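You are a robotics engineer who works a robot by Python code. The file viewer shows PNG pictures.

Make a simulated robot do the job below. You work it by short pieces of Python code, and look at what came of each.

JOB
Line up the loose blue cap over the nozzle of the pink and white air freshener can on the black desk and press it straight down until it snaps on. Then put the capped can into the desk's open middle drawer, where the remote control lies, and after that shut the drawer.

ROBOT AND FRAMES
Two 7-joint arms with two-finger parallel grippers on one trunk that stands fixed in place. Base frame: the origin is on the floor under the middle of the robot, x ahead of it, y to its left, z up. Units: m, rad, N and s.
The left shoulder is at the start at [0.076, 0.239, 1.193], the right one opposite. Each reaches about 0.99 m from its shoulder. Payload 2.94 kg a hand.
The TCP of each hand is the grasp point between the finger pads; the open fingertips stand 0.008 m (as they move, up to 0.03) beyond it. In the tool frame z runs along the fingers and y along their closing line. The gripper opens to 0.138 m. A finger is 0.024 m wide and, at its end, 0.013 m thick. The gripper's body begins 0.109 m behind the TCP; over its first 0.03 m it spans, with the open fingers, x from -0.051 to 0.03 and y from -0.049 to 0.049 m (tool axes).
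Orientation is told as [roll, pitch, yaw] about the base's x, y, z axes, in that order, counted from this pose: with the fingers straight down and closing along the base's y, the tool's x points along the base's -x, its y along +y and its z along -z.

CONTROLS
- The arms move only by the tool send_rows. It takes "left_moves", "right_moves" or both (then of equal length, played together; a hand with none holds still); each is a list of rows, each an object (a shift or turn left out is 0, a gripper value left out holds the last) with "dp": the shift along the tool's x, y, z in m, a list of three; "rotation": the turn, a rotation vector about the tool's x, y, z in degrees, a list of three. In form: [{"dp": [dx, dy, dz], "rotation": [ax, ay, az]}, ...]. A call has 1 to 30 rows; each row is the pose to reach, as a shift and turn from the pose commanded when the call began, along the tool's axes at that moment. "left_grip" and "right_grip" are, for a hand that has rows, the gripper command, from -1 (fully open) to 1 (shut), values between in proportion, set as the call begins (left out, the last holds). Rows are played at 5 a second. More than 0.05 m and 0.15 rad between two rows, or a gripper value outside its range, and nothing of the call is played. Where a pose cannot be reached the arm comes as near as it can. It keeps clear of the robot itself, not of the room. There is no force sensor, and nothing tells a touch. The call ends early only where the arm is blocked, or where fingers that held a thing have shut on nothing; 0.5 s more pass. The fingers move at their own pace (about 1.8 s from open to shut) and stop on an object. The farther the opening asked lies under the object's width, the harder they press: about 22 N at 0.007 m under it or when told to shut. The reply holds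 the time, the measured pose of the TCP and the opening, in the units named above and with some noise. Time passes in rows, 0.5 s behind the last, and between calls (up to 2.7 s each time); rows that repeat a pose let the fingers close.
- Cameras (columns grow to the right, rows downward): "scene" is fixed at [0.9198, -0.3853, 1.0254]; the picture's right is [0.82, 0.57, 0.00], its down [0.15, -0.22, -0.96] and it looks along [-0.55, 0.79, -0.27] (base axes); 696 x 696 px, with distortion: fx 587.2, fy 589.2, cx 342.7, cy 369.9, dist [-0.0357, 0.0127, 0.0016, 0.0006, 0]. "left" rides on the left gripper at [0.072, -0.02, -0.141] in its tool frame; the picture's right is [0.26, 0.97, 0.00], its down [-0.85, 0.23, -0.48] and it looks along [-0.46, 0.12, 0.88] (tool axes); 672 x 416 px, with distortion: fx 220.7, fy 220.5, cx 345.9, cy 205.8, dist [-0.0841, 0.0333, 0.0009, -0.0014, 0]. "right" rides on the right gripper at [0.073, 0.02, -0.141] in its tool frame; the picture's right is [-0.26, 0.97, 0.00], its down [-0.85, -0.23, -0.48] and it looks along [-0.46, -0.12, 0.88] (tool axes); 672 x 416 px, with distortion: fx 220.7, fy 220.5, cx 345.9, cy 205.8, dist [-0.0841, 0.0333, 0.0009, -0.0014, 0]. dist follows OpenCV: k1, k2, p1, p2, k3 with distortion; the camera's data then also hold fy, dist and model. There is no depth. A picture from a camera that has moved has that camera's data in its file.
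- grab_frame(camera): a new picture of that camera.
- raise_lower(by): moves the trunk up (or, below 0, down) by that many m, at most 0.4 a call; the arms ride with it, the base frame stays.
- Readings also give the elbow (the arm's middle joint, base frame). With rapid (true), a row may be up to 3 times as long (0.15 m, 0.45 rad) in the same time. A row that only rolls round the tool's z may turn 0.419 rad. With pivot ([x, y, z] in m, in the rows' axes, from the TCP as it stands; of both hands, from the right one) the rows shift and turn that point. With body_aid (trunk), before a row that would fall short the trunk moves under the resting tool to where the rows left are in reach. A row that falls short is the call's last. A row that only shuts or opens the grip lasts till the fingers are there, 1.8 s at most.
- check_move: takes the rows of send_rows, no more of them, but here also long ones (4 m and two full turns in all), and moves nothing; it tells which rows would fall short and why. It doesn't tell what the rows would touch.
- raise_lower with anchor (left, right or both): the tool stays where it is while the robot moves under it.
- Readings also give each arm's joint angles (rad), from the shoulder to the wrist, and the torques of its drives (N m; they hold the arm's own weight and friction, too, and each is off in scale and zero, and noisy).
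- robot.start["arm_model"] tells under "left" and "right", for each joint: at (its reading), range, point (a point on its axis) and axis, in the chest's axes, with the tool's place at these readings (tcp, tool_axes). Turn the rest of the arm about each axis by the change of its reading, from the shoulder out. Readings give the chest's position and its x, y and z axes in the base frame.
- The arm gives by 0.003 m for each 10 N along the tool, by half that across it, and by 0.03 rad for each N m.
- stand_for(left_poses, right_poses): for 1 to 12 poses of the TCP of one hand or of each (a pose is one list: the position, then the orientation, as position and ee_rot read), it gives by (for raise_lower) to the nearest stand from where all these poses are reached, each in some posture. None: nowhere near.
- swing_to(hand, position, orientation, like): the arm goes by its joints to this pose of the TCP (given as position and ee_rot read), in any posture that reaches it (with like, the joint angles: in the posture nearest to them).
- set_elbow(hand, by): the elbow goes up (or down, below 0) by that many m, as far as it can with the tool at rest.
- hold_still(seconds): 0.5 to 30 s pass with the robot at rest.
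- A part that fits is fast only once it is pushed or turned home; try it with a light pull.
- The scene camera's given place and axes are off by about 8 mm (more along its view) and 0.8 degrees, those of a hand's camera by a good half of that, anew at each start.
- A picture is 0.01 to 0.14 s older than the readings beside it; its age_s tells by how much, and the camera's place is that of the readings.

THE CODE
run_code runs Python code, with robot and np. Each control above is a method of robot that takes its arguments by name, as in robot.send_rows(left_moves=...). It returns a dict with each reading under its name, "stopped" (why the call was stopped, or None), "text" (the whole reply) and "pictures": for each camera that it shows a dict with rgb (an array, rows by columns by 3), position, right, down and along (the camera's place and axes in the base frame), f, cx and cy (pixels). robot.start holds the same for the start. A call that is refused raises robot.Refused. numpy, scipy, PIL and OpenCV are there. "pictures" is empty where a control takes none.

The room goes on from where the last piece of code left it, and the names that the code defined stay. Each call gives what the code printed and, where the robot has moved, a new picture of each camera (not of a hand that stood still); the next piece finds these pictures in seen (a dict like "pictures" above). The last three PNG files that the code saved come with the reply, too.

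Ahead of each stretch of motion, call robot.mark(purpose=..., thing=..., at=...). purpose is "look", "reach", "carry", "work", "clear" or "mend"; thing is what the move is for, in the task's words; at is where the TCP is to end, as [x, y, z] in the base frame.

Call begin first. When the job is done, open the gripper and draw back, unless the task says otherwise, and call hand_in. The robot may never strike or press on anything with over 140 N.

Request:
begin()

```text
The code runs in /workdir/runs/start0.
clock: 0.0
left_position: [0.4317, 0.5045, 1.1966]
left_ee_rot: [0.0, 0.0, 0.001]
left_gripper_width: 0.1381
left_joint angles: [2.122, 0.166, 1.485, 1.923, 1.031, 1.838, 1.36]
left_joint torques: [23.6, 0.89, -7.55, -7.49, 1.11, -0.29, -0.17]
left_elbow: [0.4072, 0.1633, 1.3488]
right_position: [0.5036, 0.0747, 1.1334]
right_ee_rot: [-0.002, 0.001, -0.002]
right_gripper_width: 0.1379
right_joint angles: [2.011, 0.569, -1.316, 1.337, -1.19, 1.693, -1.918]
right_joint torques: [17.43, 10.31, 14.22, -3.5, 0.98, 0.1, 0.28]
right_elbow: [0.4184, -0.2603, 1.3337]
trunk travel left (down, up): [-0.336, 0.399]
chest position: [0.0345, 0.0002, 1.1643]
chest axes: [[0.9955, -0.0002, -0.0952], [0.0002, 1.0, -0.0002], [0.0952, 0.0002, 0.9955]]
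at 0 s; pictures: scene, right, left
```

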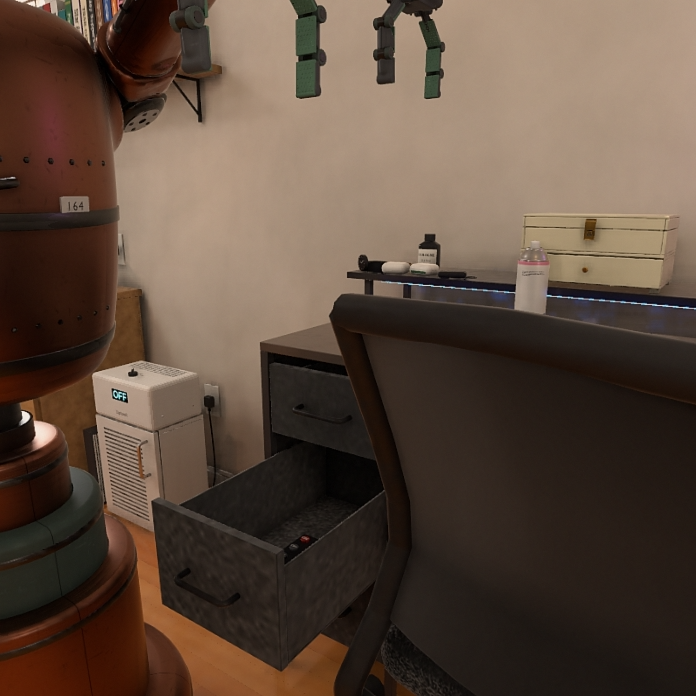

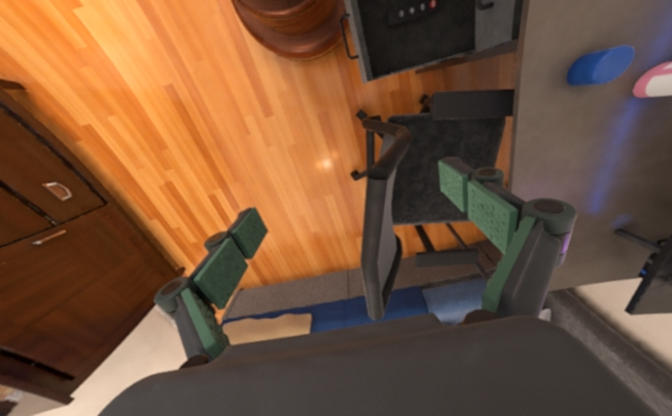

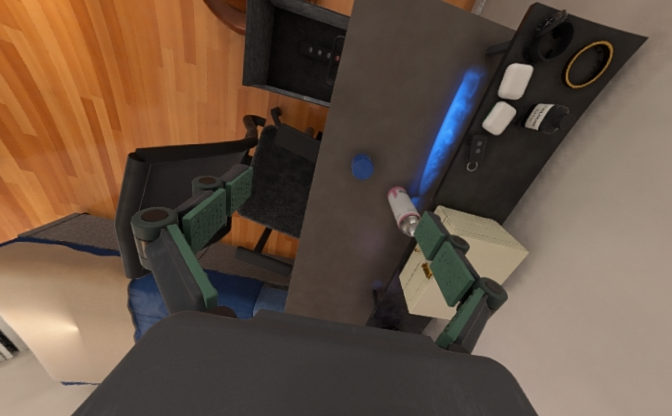

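```python
import cv2, json
from PIL import Image
S=robot.start
print([k for k in S.keys()])
P=S['pictures']
for k,p in P.items():
    print(k,{a:(np.round(b,4).tolist() if isinstance(b,(list,np.ndarray,float)) else b) for a,b in p.items() if a!='rgb'})
print(json.dumps(S['arm_model'],default=lambda o:np.array(o).tolist()))
def save(p,name,box=None,s=2):
    im=Image.fromarray(np.asarray(p['rgb']).astype(np.uint8))
    if box: im=im.crop(box)
    im=im.resize((int(im.width*s),int(im.height*s)),Image.BICUBIC); im.save(name)
save(P['scene'],'a.png',s=2); save(P['left'],'b.png',s=2.5); save(P['right'],'c.png',s=2.5)
```

```text
['stopped', 'text', 'clock', 'left_position', 'left_ee_rot', 'left_gripper_width', 'left_joint angles', 'left_joint torques', 'left_elbow', 'right_position', 'right_ee_rot', 'right_gripper_width', 'right_joint angles', 'right_joint torques', 'right_elbow', 'trunk travel left (down, up)', 'chest position', 'chest axes', 'pictures', 'arm_model']
scene {'position': [0.9198, -0.3853, 1.0254], 'right': [0.8224, 0.5689, 0.0], 'down': [0.1544, -0.2233, -0.9624], 'along': [-0.5475, 0.7915, -0.2715], 'f': 587.2, 'cx': 342.7, 'cy': 369.9, 'fy': 589.2, 'dist': [-0.0357, 0.0127, 0.0016, 0.0006, 0.0], 'model': 'radial', 'age_s': 0.027}
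right {'position': [0.4332, 0.0968, 1.2742], 'right': [0.2628, 0.9649, 0.0002], 'down': [0.8491, -0.2314, 0.4749], 'along': [0.4583, -0.1246, -0.88], 'f': 220.7, 'cx': 345.9, 'cy': 205.8, 'fy': 220.5, 'dist': [-0.0841, 0.0333, 0.0009, -0.0014, 0.0], 'model': 'radial', 'age_s': 0.043}
left {'position': [0.3587, 0.4829, 1.337], 'right': [-0.2618, 0.9651, -0.0], 'down': [0.8484, 0.2301, 0.4768], 'along': [0.4602, 0.1247, -0.879], 'f': 220.7, 'cx': 345.9, 'cy': 205.8, 'fy': 220.5, 'dist': [-0.0841, 0.0333, 0.0009, -0.0014, 0.0], 'model': 'radial', 'age_s': 0.046}
{"left": {"at": [2.12215, 0.16616, 1.48615, 1.92248, 1.03166, 1.83766, 1.35996], "range": [[-1.15192, 2.96706], [-0.40143, 2.56563], [-2.56563, 2.56563], [0.03491, 2.51327], [-2.86234, 2.86234], [-2.00713, 2.00713], [-3.00197, 3.00197]], "point": [[0.0195, 0.1747, 0.0001], [0.0381, 0.2388, 0.032], [0.133, 0.2073, 0.0833], [0.3563, 0.1622, 0.2165], [0.3572, 0.268, 0.2617], [0.3678, 0.5033, 0.3252], [0.373, 0.5033, 0.2704]], "axis": [[0.0001, -0.9553, -0.2957], [-0.5241, -0.2519, 0.8136], [-0.8441, 0.281, -0.4567], [-0.5318, -0.3293, 0.7802], [0.2262, -0.9431, -0.2439], [-0.9734, -0.2093, -0.0937], [-0.0957, -0.0007, 0.9954]], "slides": [false, false, false, false, false, false, false], "tcp": [0.3924, 0.5035, 0.0694], "tool_axes": [[-0.9954, 0.0001, -0.0957], [0.0, 1.0, 0.0007], [0.0957, 0.0007, -0.9954]]}, "right": {"at": [2.01149, 0.56863, -1.31685, 1.3371, -1.18997, 1.69349, -1.91742], "range": [[-1.15192, 2.96706], [-0.40143, 2.56563], [-2.56563, 2.56563], [0.03491, 2.51327], [-2.86234, 2.86234], [-2.00713, 2.00713], [-3.00197, 3.00197]], "point": [[0.0196, -0.1752, 0.0001], [0.0393, -0.2399, 0.0299], [0.1372, -0.2547, 0.0828], [0.3697, -0.258, 0.2079], [0.4315, -0.1661, 0.2392], [0.4462, 0.0755, 0.2696], [0.4514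, 0.0756, 0.2148]], "axis": [[-0.0001, -0.9554, 0.2953], [0.4269, -0.2671, -0.864], [0.8718, -0.1321, 0.4716], [-0.4735, 0.0187, 0.8806], [0.3238, 0.9335, 0.1542], [-0.9364, 0.3395, -0.0888], [0.0946, 0.0006, -0.9955]], "slides": [false, false, false, false, false, false, false], "tcp": [0.4705, 0.0757, 0.0137], "tool_axes": [[-0.9955, -0.0003, -0.0946], [-0.0003, 1.0, 0.0006], [0.0946, 0.0006, -0.9955]]}}
at 0 s; pictures: a.png, b.png, c.png
```

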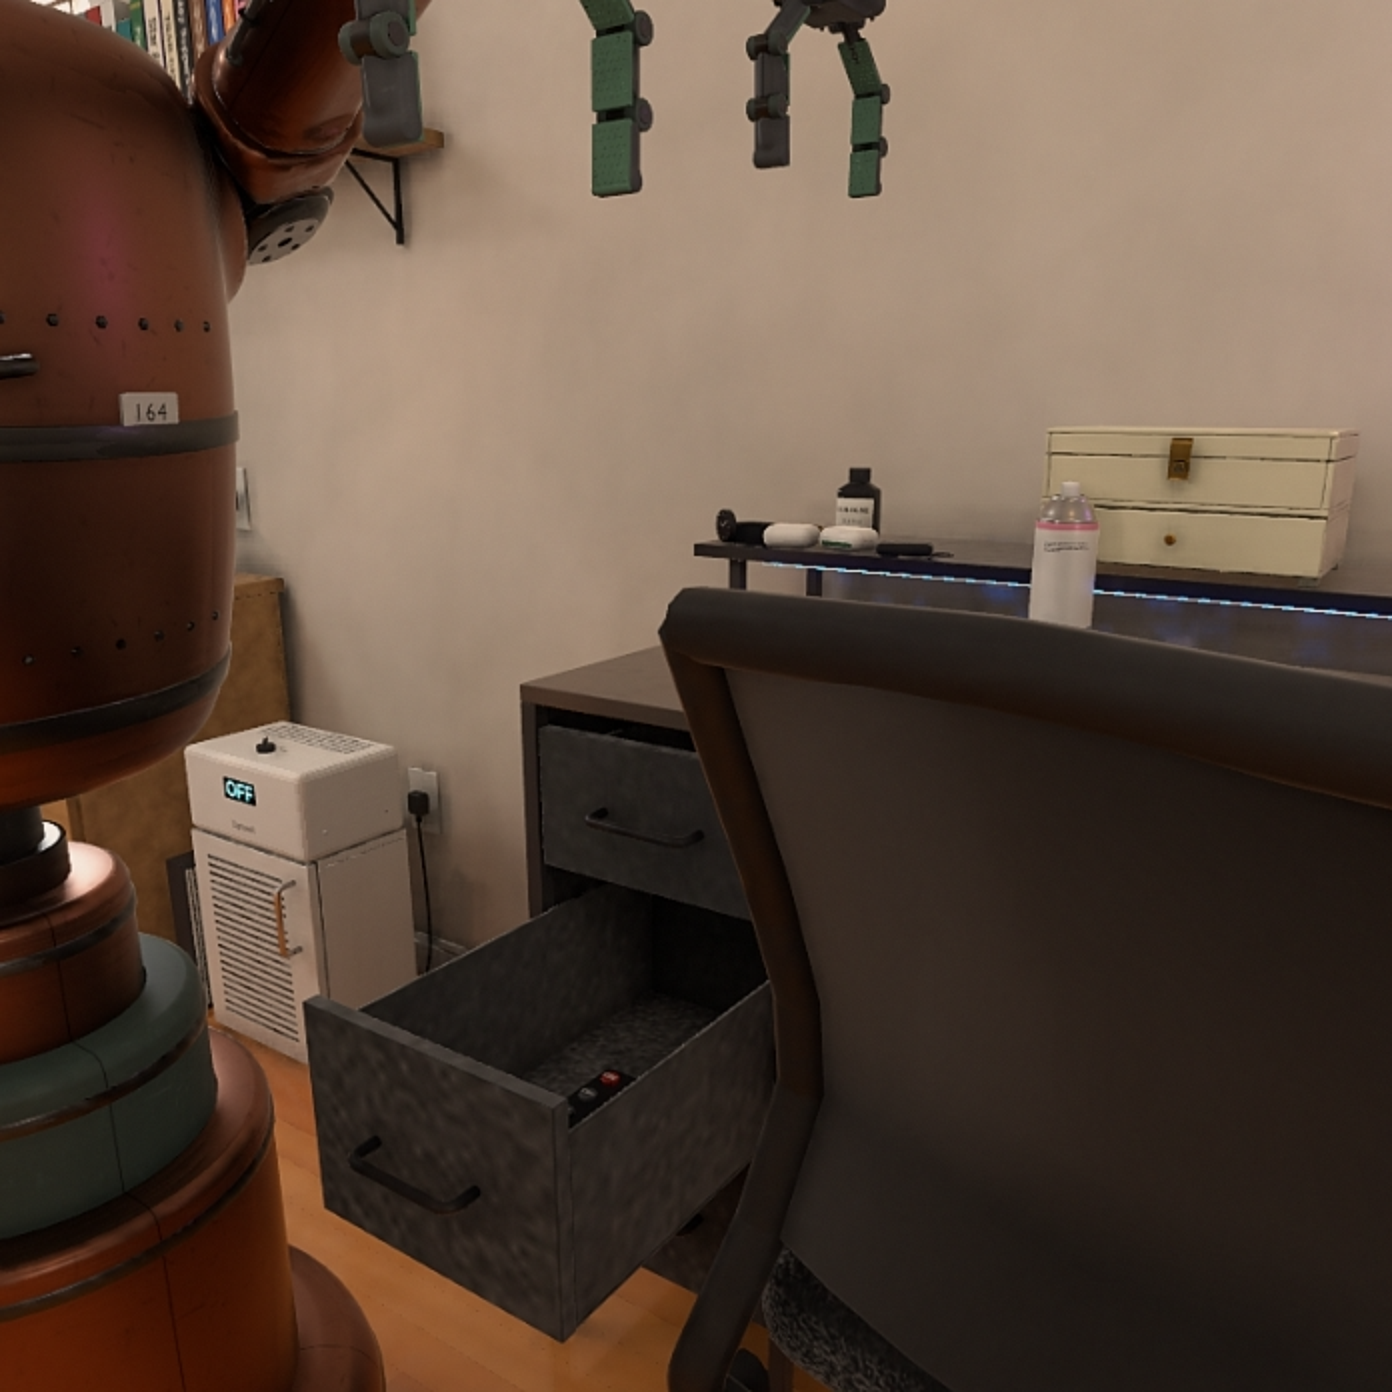

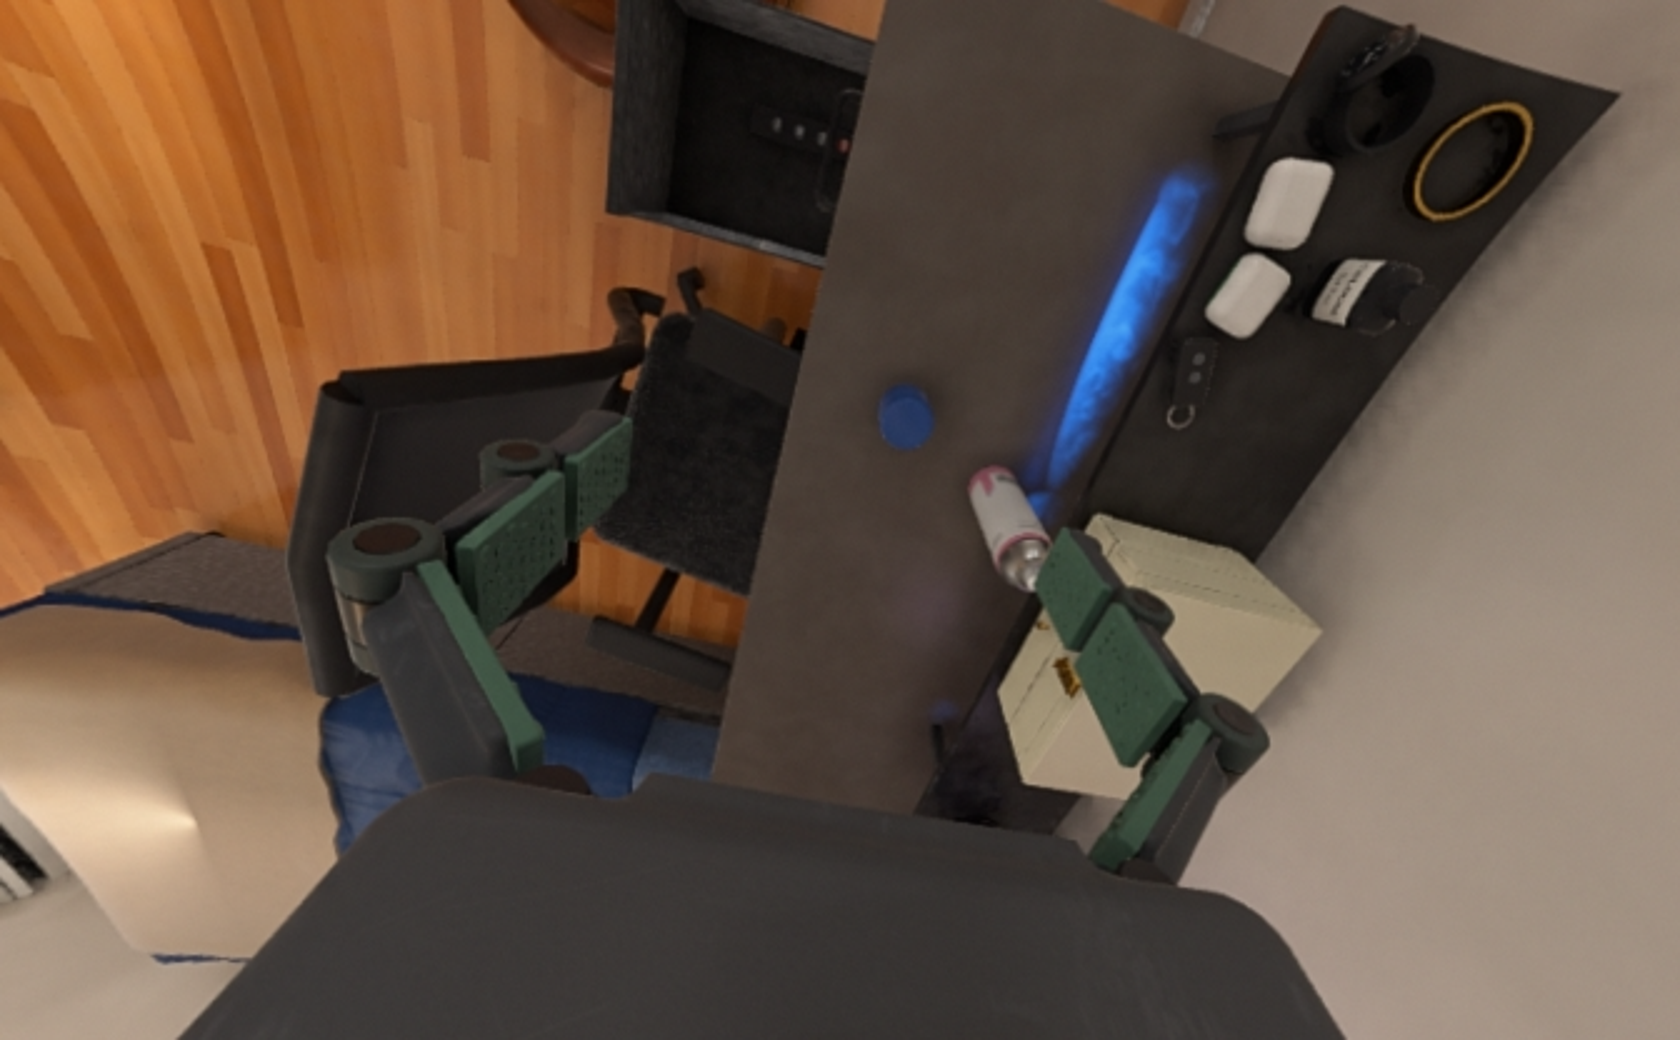

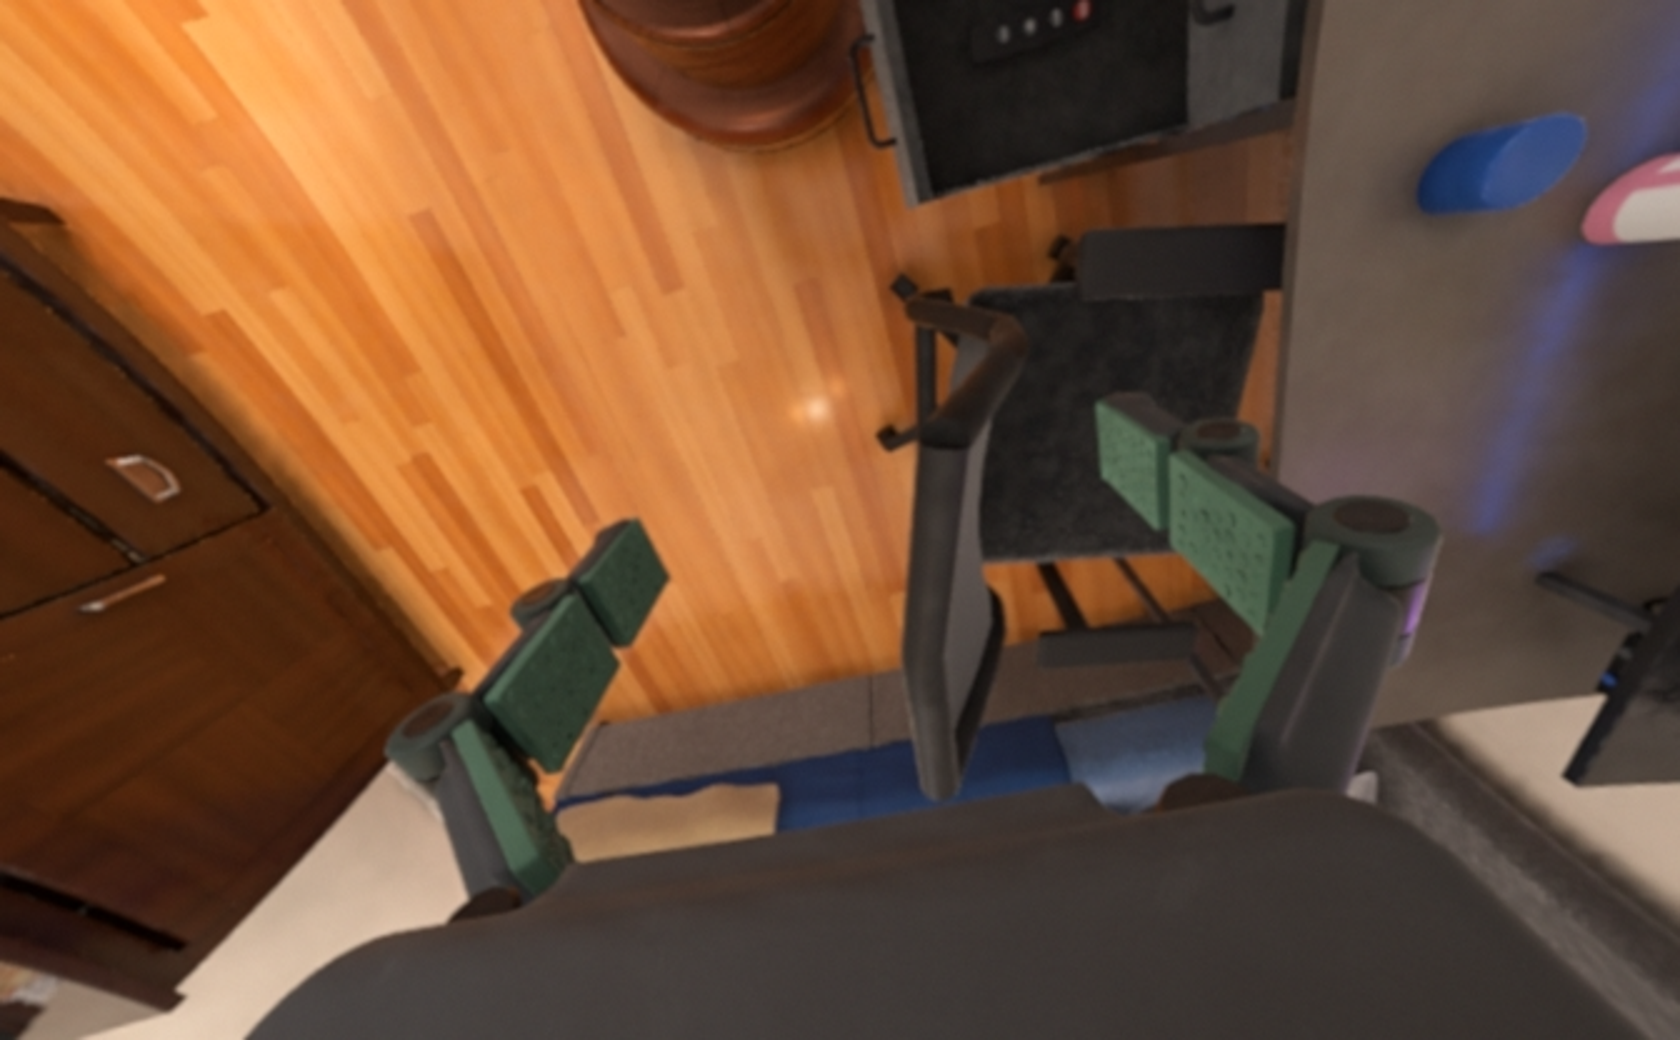

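```python
from PIL import ImageDraw
from scipy.spatial.transform import Rotation as Rot
from scipy.optimize import least_squares
np.set_printoptions(precision=4,suppress=True)
def KD(p): return np.array([[p['f'],0,p['cx']],[0,p['fy'],p['cy']],[0,0,1.]]),np.array(p['dist'],float)
def Rc(p): return np.array([p['right'],p['down'],p['along']],float).T
def ray(p,uv):
    K,D=KD(p)
    x=cv2.undistortPointsIter(np.array([[uv]],float),K,D,None,None,(cv2.TERM_CRITERIA_COUNT|cv2.TERM_CRITERIA_EPS,100,1e-9))[0,0]
    d=Rc(p)@np.array([x[0],x[1],1.]); return np.array(p['position'],float),d/np.linalg.norm(d)
def proj(p,X):
    X=np.atleast_2d(np.array(X,float)); K,D=KD(p)
    c=(X-np.array(p['position']))@Rc(p)
    return cv2.projectPoints(c,np.zeros(3),np.zeros(3),K,D)[0][:,0,:]
def tri(*obs):
    A=np.zeros((3,3));b=np.zeros(3);rs=[]
    for p,uv in obs:
        o,d=ray(p,uv);M=np.eye(3)-np.outer(d,d);A+=M;b+=M@o;rs.append((o,M))
    X=np.linalg.solve(A,b)
    return X,[round(float(np.linalg.norm(M@(X-o))),4) for o,M in rs]
def onz(p,uv,z):
    o,d=ray(p,uv);return o+d*(z-o[2])/d[2]
def zoom(p,name,box,s=8,pts=None,grid=10,gain=1.0,gamma=1.0):
    a=np.asarray(p['rgb']).astype(float)
    a=np.clip(255*((a/255)**gamma)*gain,0,255).astype(np.uint8)
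    im=Image.fromarray(a).crop(box); im=im.resize((int(im.width*s),int(im.height*s)),Image.BICUBIC)
    d=ImageDraw.Draw(im)
    f=lambda u,v:((u+.5-box[0])*s,(v+.5-box[1])*s)
    if grid:
        for u in range((box[0]//grid+1)*grid,box[2],grid):
            x=f(u,0)[0]; d.line([(x,0),(x,8)],fill=(255,255,0)); d.text((x+2,8),str(u),fill=(255,255,0))
            for v in range((box[1]//grid+1)*grid,box[3],grid):
                x,y=f(u,v); d.point([(x,y),(x+1,y),(x,y+1),(x+1,y+1)],fill=(255,255,0))
        for v in range((box[1]//grid+1)*grid,box[3],grid):
            y=f(0,v)[1]; d.line([(0,y),(8,y)],fill=(255,255,0)); d.text((10,y-5),str(v),fill=(255,255,0))
    if pts is not None:
        for u,v in pts:
            x,y=f(u,v); d.ellipse([x-1.2,y-1.2,x+1.2,y+1.2],fill=(0,255,0))
    im.save(name)
zoom(P['scene'],'a.png',(495,230,575,325),10)
zoom(P['left'],'b.png',(340,140,440,250),10)
zoom(P['right'],'c.png',(555,30,672,115),10)
```

```text
at 0 s; pictures: a.png, b.png, c.png
```

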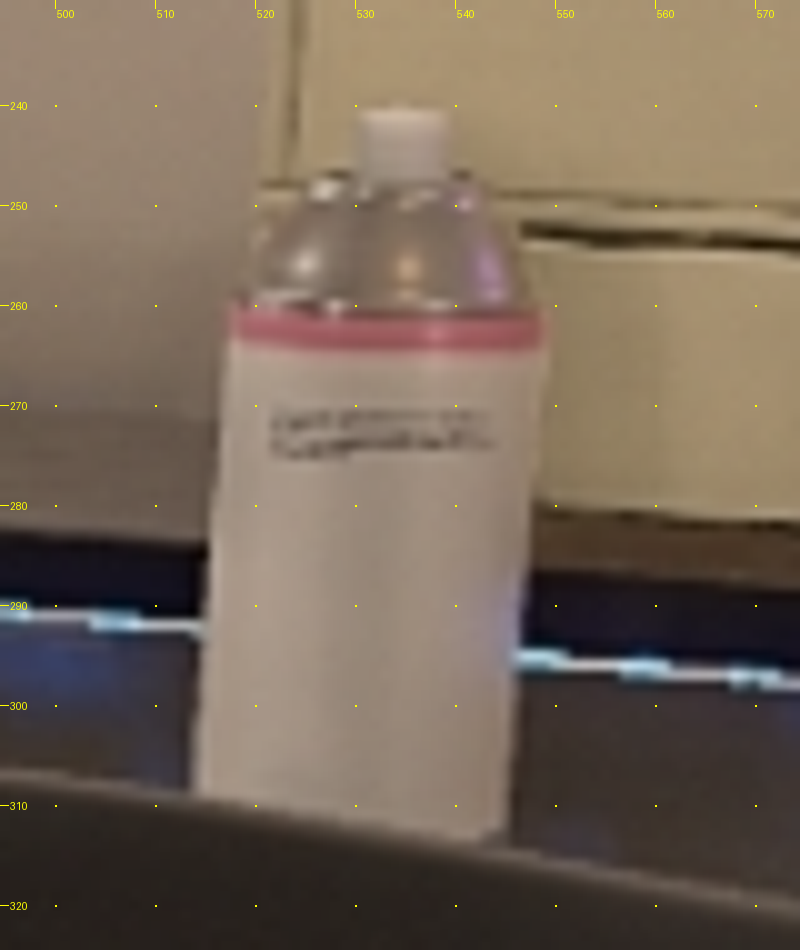

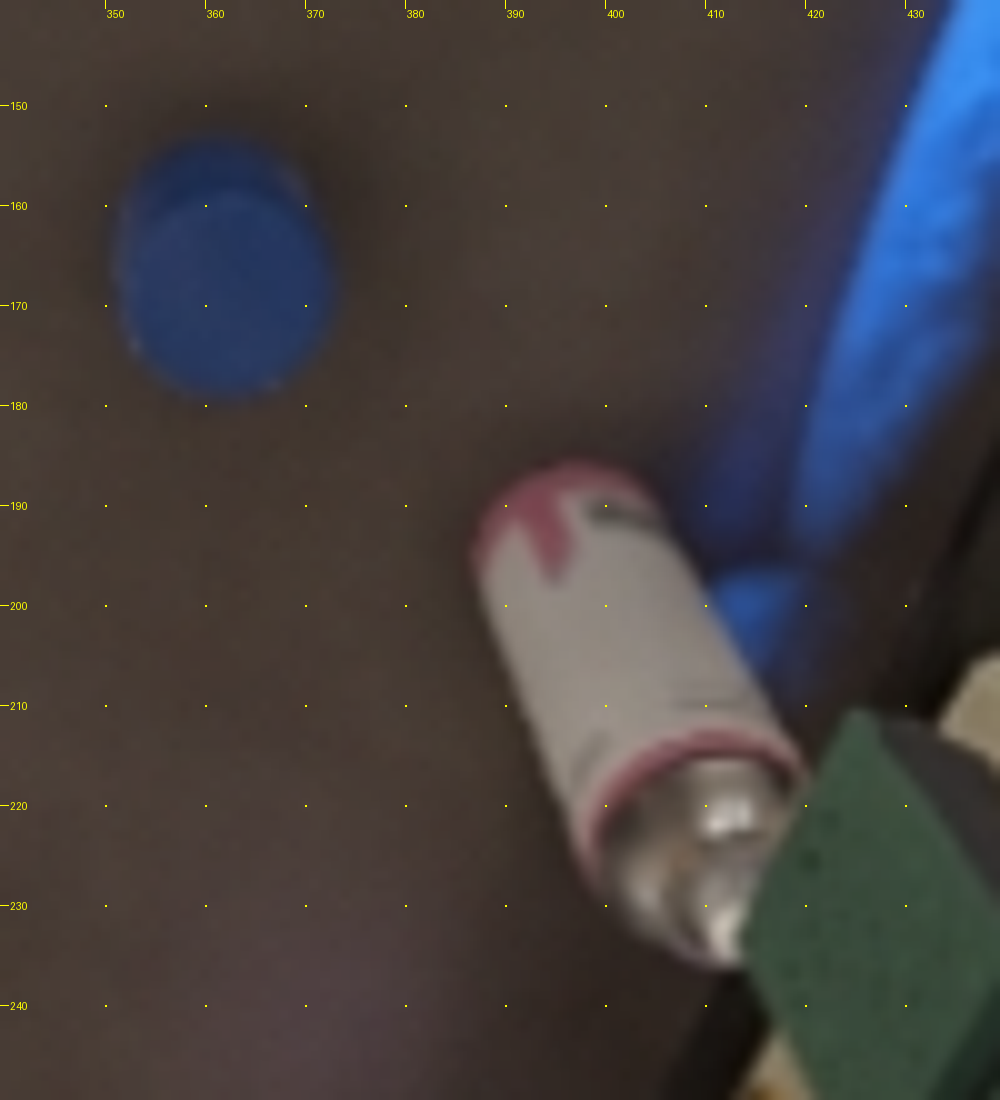

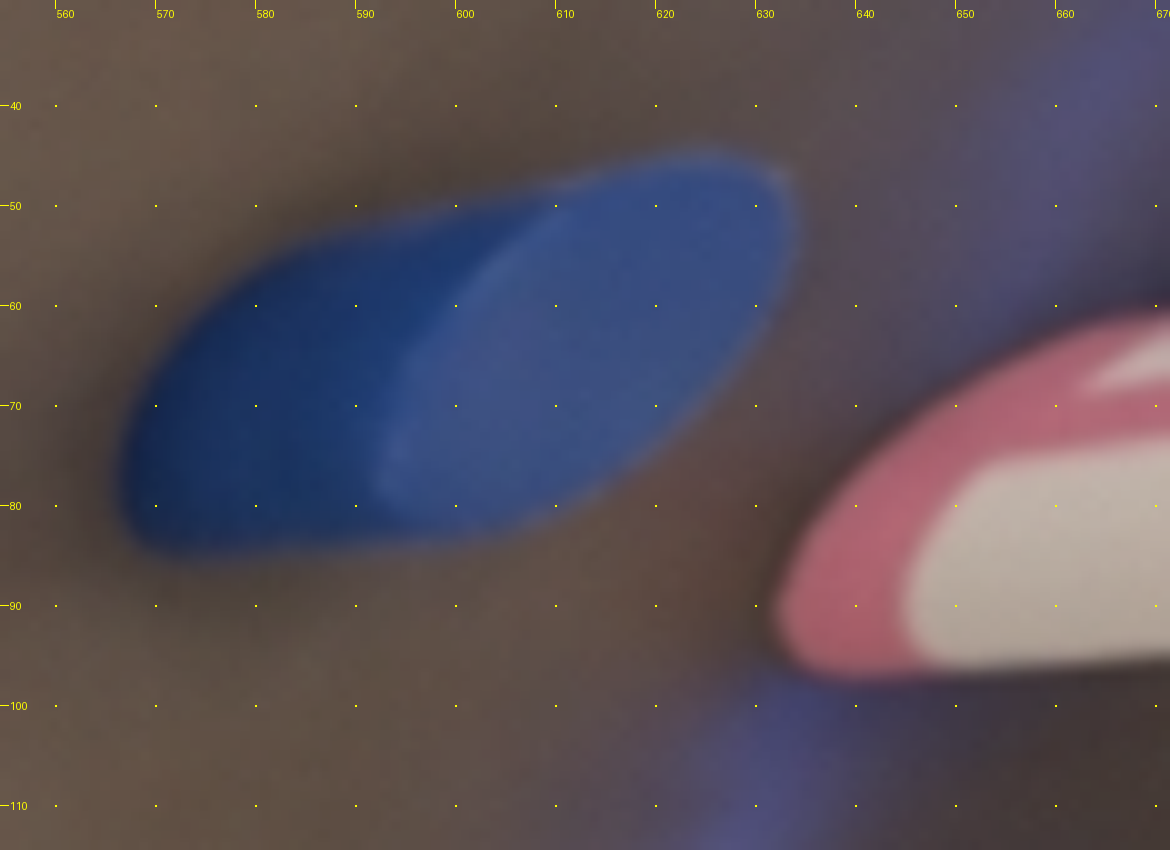

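```python
L,Rr,Sc=P['left'],P['right'],P['scene']
print('cap top',tri((L,(362.3,169)),(Rr,(612.5,64.3))))
print('nozzle top',tri((L,(413.5,233.3)),(Sc,(534.8,240.8))))
print('rim',tri((L,(409.6,224.6)),(Sc,(533.3,259.5))))
print('can base',tri((L,(396.3,195.3)),(Rr,(657,79))))
zoom(Sc,'a.png',(140,330,420,690),3.5,grid=20,gamma=.6)
zoom(L,'b.png',(230,0,370,120),8,gamma=.5)
zoom(Rr,'c.png',(330,0,540,110),6,gamma=.5)
```

```text
cap top (array([0.5179, 0.5677, 0.8218]), [0.0012, 0.0012])
nozzle top (array([0.5885, 0.6944, 0.9599]), [0.0054, 0.0054])
rim (array([0.5883, 0.6943, 0.9267]), [0.0055, 0.0055])
can base (array([0.5776, 0.6881, 0.7841]), [0.0014, 0.0014])
at 0 s; pictures: a.png, b.png, c.png
```

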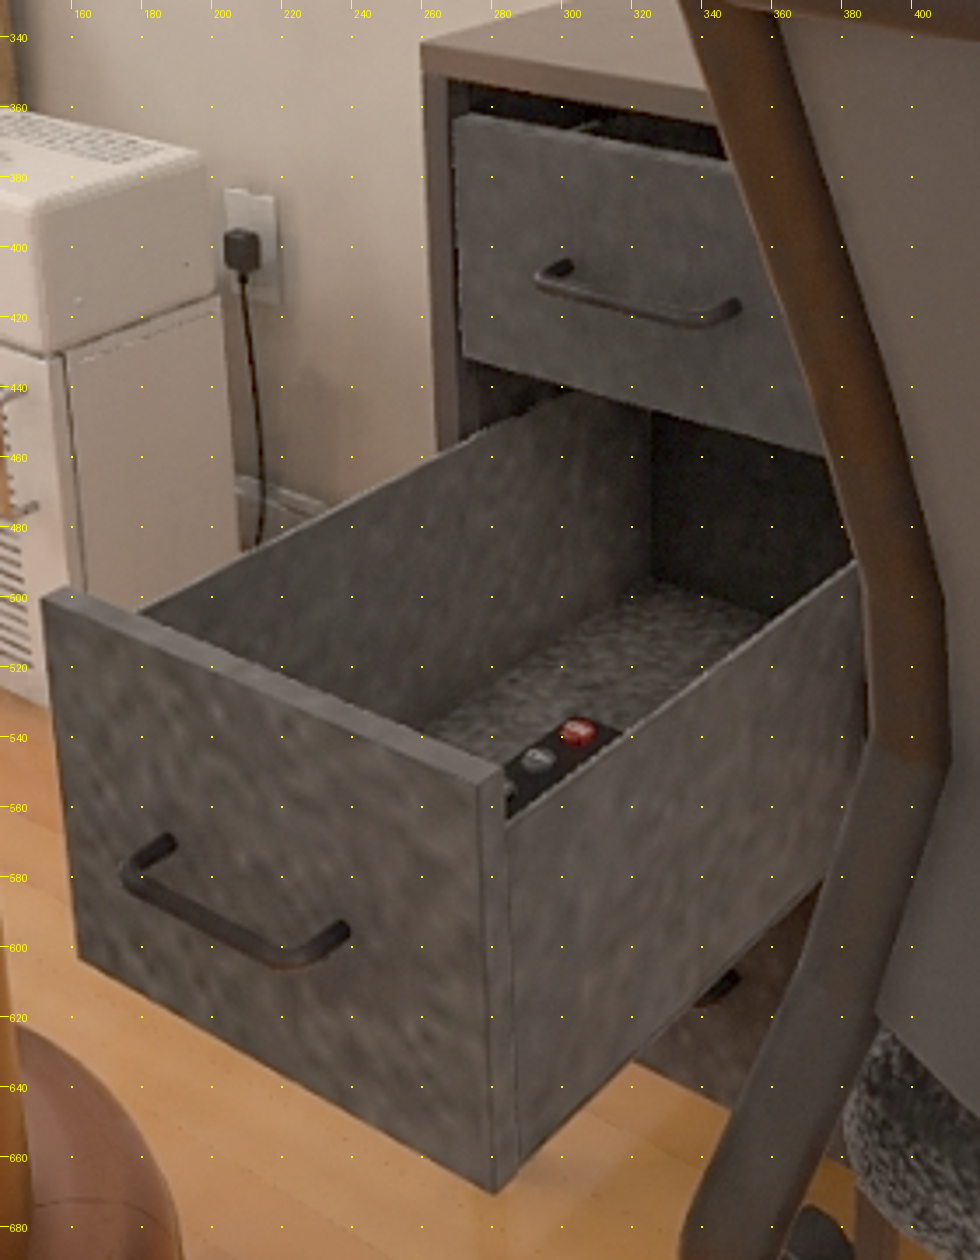

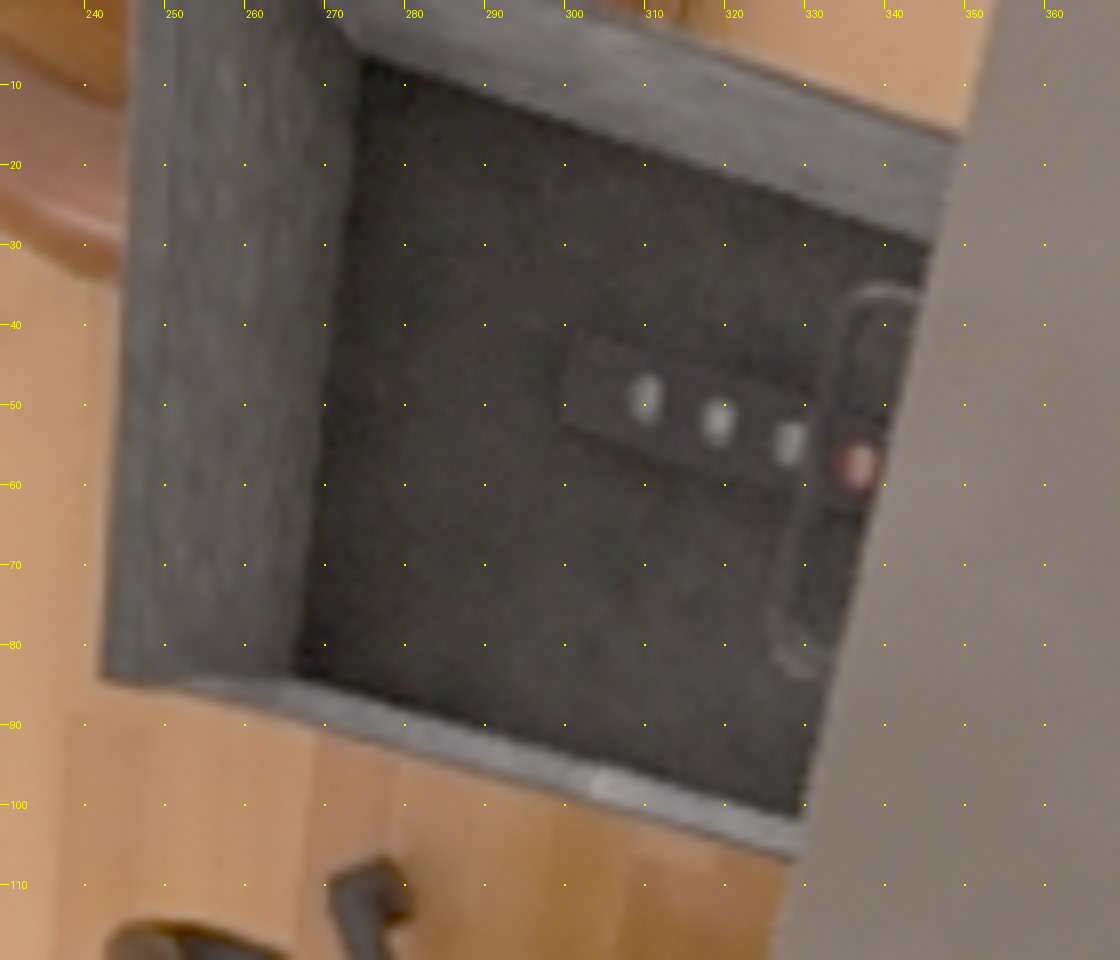

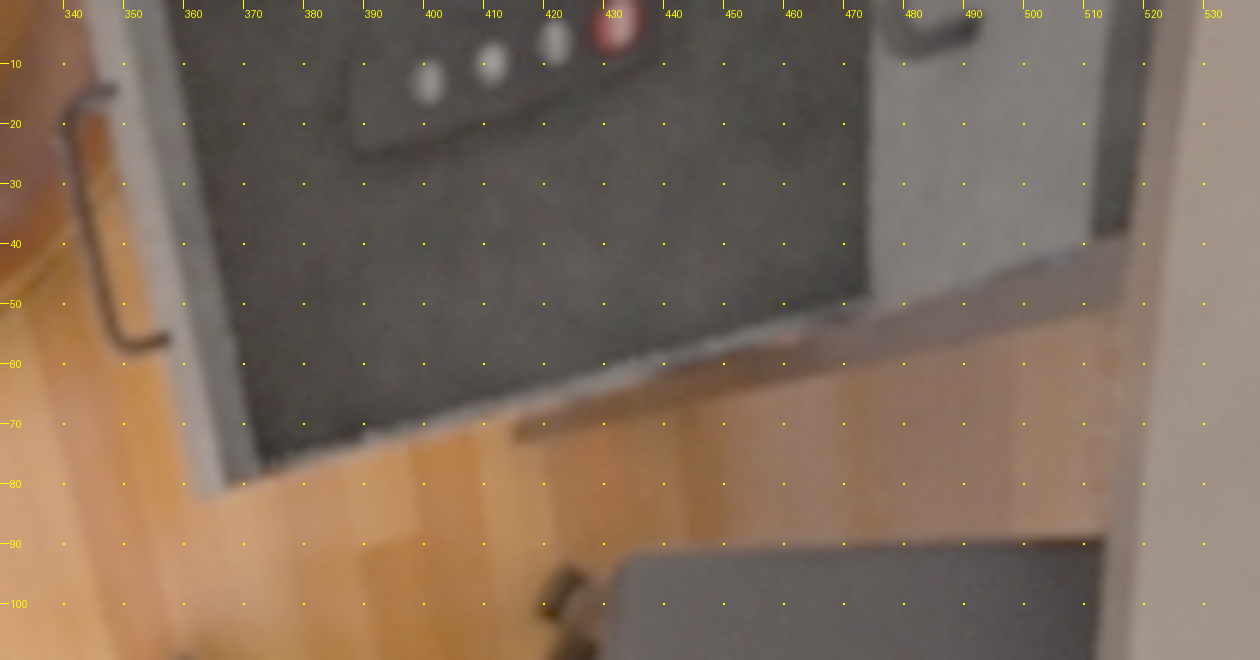

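```python
zoom(Sc,'a.png',(330,195,696,330),4,grid=20,gamma=.7)
zoom(L,'b.png',(385,0,672,330),4,grid=20,gamma=.6)
zoom(Sc,'c.png',(160,0,460,110),5,grid=10,gamma=.7)
```

```text
at 0 s; pictures: a.png, b.png, c.png
```

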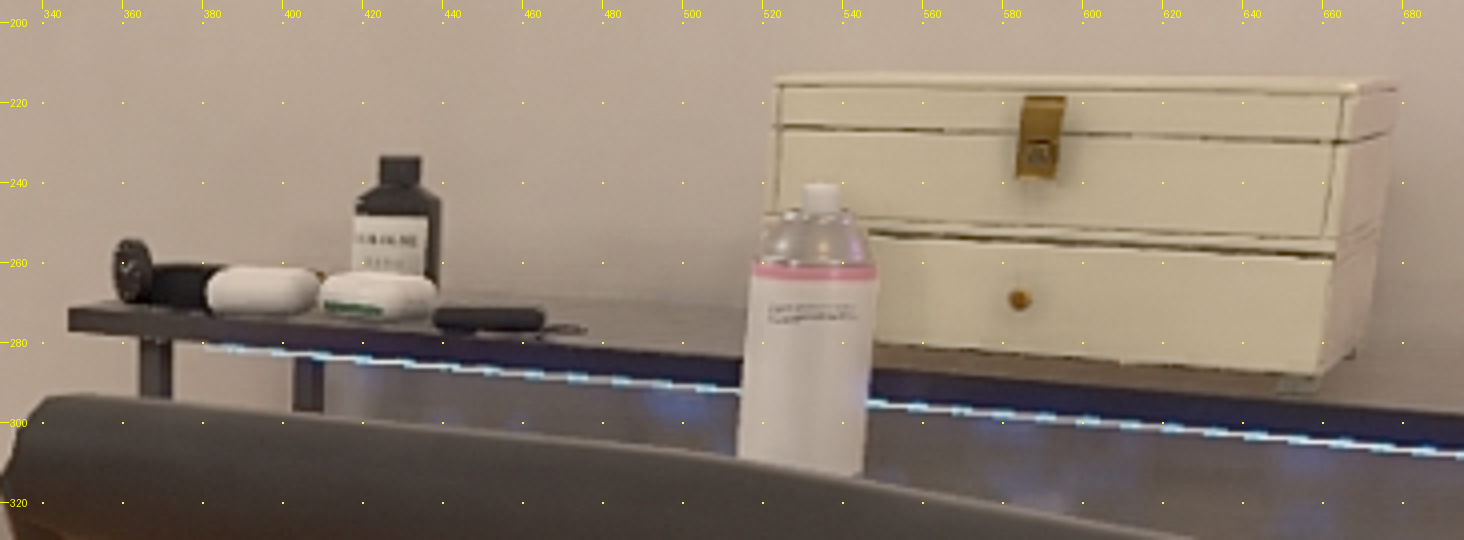

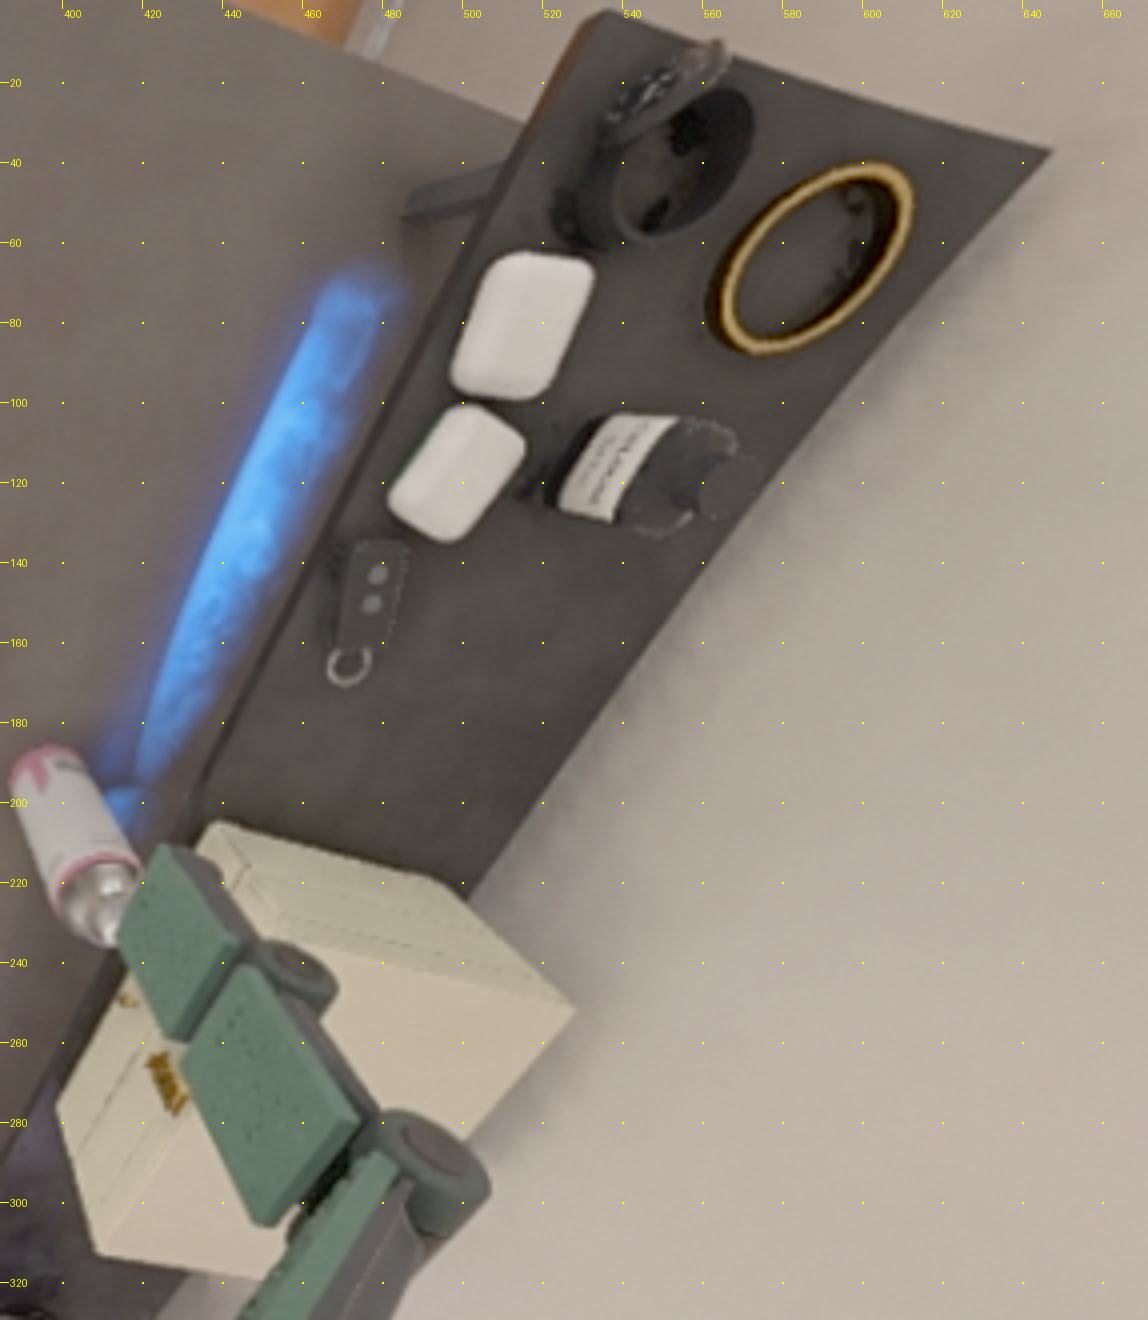

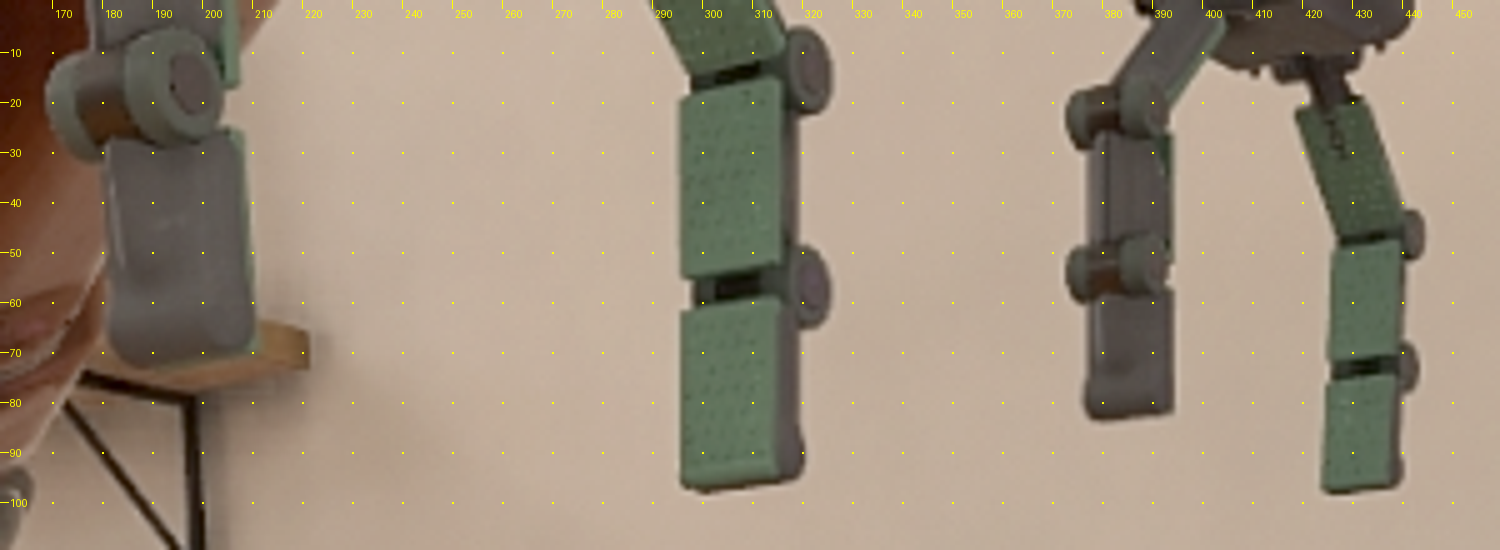

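```python
R0=np.array([[-1,0,0],[0,1,0],[0,0,-1.]]).T
def toolR(e): return Rot.from_euler('xyz',e).as_matrix()@R0
def eul(R): return Rot.from_matrix(R@R0.T).as_euler('xyz')
def corr(p,x):
    q=dict(p); R=Rc(p); q['position']=np.array(p['position'])+R@x[:3]
    R2=R@Rot.from_rotvec(x[3:6]).as_matrix(); q['right'],q['down'],q['along']=R2.T; return q
C={'red':{'s':(304.7,538.3),'l':(337,57.7),'r':(432.3,3.6)},
'g1':{'s':(293.4,546.3),'l':(328.3,54.8),'r':(422,6.5)},
'g2':{'l':(319.3,52.1),'r':(411.4,9.8)},'g3':{'l':(310.3,49.2),'r':(400.8,13.1)},
'frontTR':{'s':(277,553.7),'l':(242,84.5),'r':(362.7,83)},
'hR':{'s':(237.5,595.5),'r':(357.5,56)},'hL':{'s':(187.5,570),'r':(348.5,14.7)},
'h1R':{'s':(349.5,417),'r':(491.5,4)},
'cap':{'l':(362.3,169),'r':(612.5,64.3)},'rim':{'l':(409.6,224.6),'s':(533.3,259.5)},
'noz':{'l':(413.5,233.3),'s':(534.8,240.8)},
'shelfTL':{'s':(346.5,271.5),'l':(536,1.5)},
'knob':{'s':(584.3,269.3),'l':(416,249.3)},
'boxTR':{'s':(667.5,215),'l':(408.5,312.7)},
'ring':{'s':(470,276.7),'l':(471.7,166)},
'pod1':{'s':(395.3,267),'l':(514.7,80.7)},'pod2':{'s':(424,268.3),'l':(498.5,117.5)},
'col':{'s':(429.5,233.5),'l':(566.5,121)}}
base={'s':Sc,'l':L,'r':Rr}
names=list(C)
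fix=[(np.array(S['right_position'])+[0,.069,-.008],(305,92.5)),(np.array(S['left_position'])+[0,.069,-.008],(430.7,95.5))]
print([proj(Sc,X) for X,u in fix])
def res(x):
    cams={k:corr(base[k],x[6*i:6*i+6]) for i,k in enumerate('slr')}
    r=[]
    for j,n in enumerate(names):
        for k,uv in C[n].items(): r+=list((proj(cams[k],x[18+3*j:21+3*j])[0]-uv)/.7)
    for X,u in fix: r+=list((proj(cams['s'],X)[0]-u)/1.5)
    for i,s in enumerate([1,.55,.55]):
        r+=list(x[6*i:6*i+3]/(.006*s))+list(x[6*i+3:6*i+6]/(np.radians(.55)*s))
    return np.array(r)
x0=np.r_[np.zeros(18),np.concatenate([tri(*[(base[k],u) for k,u in C[n].items()])[0] for n in names])]
sol=least_squares(res,x0,loss='soft_l1');x=sol.x
print(x[:18].reshape(3,6),np.abs(res(x)).max())
for j,n in enumerate(names): print(n,x[18+3*j:21+3*j],x0[18+3*j:21+3*j])
xs,xl,xr=x[:18].reshape(3,6)
Sc2,L2,R2=corr(Sc,xs),corr(L,xl),corr(Rr,xr)
for h,p,nm in (('left',L,'a.png'),('right',Rr,'b.png')):
    T=np.array(S[h+'_position']);R=toolR(S[h+'_ee_rot'])
    pts=[T+R@np.array([a,b,.008]) for a in(-.012,.012) for b in(-.069,.069)]
    zoom(p,nm,(180,140,520,300),4,pts=proj(p,pts),grid=20,gamma=.7)
```

```text
[array([[303.9159, 107.2781]]), array([[428.1764, 104.4993]])]
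[[-0.0044  0.009   0.013  -0.0006  0.0024  0.0036]
 [-0.0003 -0.0009 -0.0039 -0.0022  0.0033 -0.0036]
 [-0.0005  0.0005  0.0011 -0.0027 -0.0054 -0.0013]] 4.575190458501847
red [0.2637 0.4249 0.3764] [0.2643 0.4265 0.384 ]
g1 [0.2622 0.3916 0.3754] [0.263  0.3934 0.3829]
g2 [0.2635 0.3567 0.3832] [0.2647 0.3587 0.3992]
g3 [0.2629 0.3227 0.3821] [0.264  0.3252 0.3975]
frontTR [0.432  0.1536 0.5493] [0.43   0.1545 0.5518]
hR [0.3496 0.1534 0.4471] [0.3472 0.1586 0.4475]
hL [0.2385 0.1534 0.4479] [0.2356 0.158  0.4489]
h1R [0.3493 0.4579 0.6393] [0.3489 0.4605 0.6472]
cap [0.5204 0.5707 0.8116] [0.5179 0.5677 0.8218]
rim [0.5875 0.6994 0.9163] [0.5883 0.6943 0.9267]
noz [0.5876 0.6996 0.9496] [0.5885 0.6944 0.9599]
shelfTL [0.1404 0.7578 0.8618] [0.1488 0.7487 0.875 ]
knob [0.6648 0.7564 0.8984] [0.6654 0.7505 0.908 ]
boxTR [0.7885 0.764  0.9965] [0.7892 0.7583 1.0042]
ring [0.4271 0.8012 0.8648] [0.4308 0.7923 0.8775]
pod1 [0.2514 0.7887 0.8758] [0.2584 0.7783 0.8893]
pod2 [0.3189 0.7963 0.876 ] [0.3246 0.7861 0.8893]
col [0.2948 0.8683 0.9477] [0.3022 0.8533 0.961 ]
at 0 s; pictures: a.png, b.png
```

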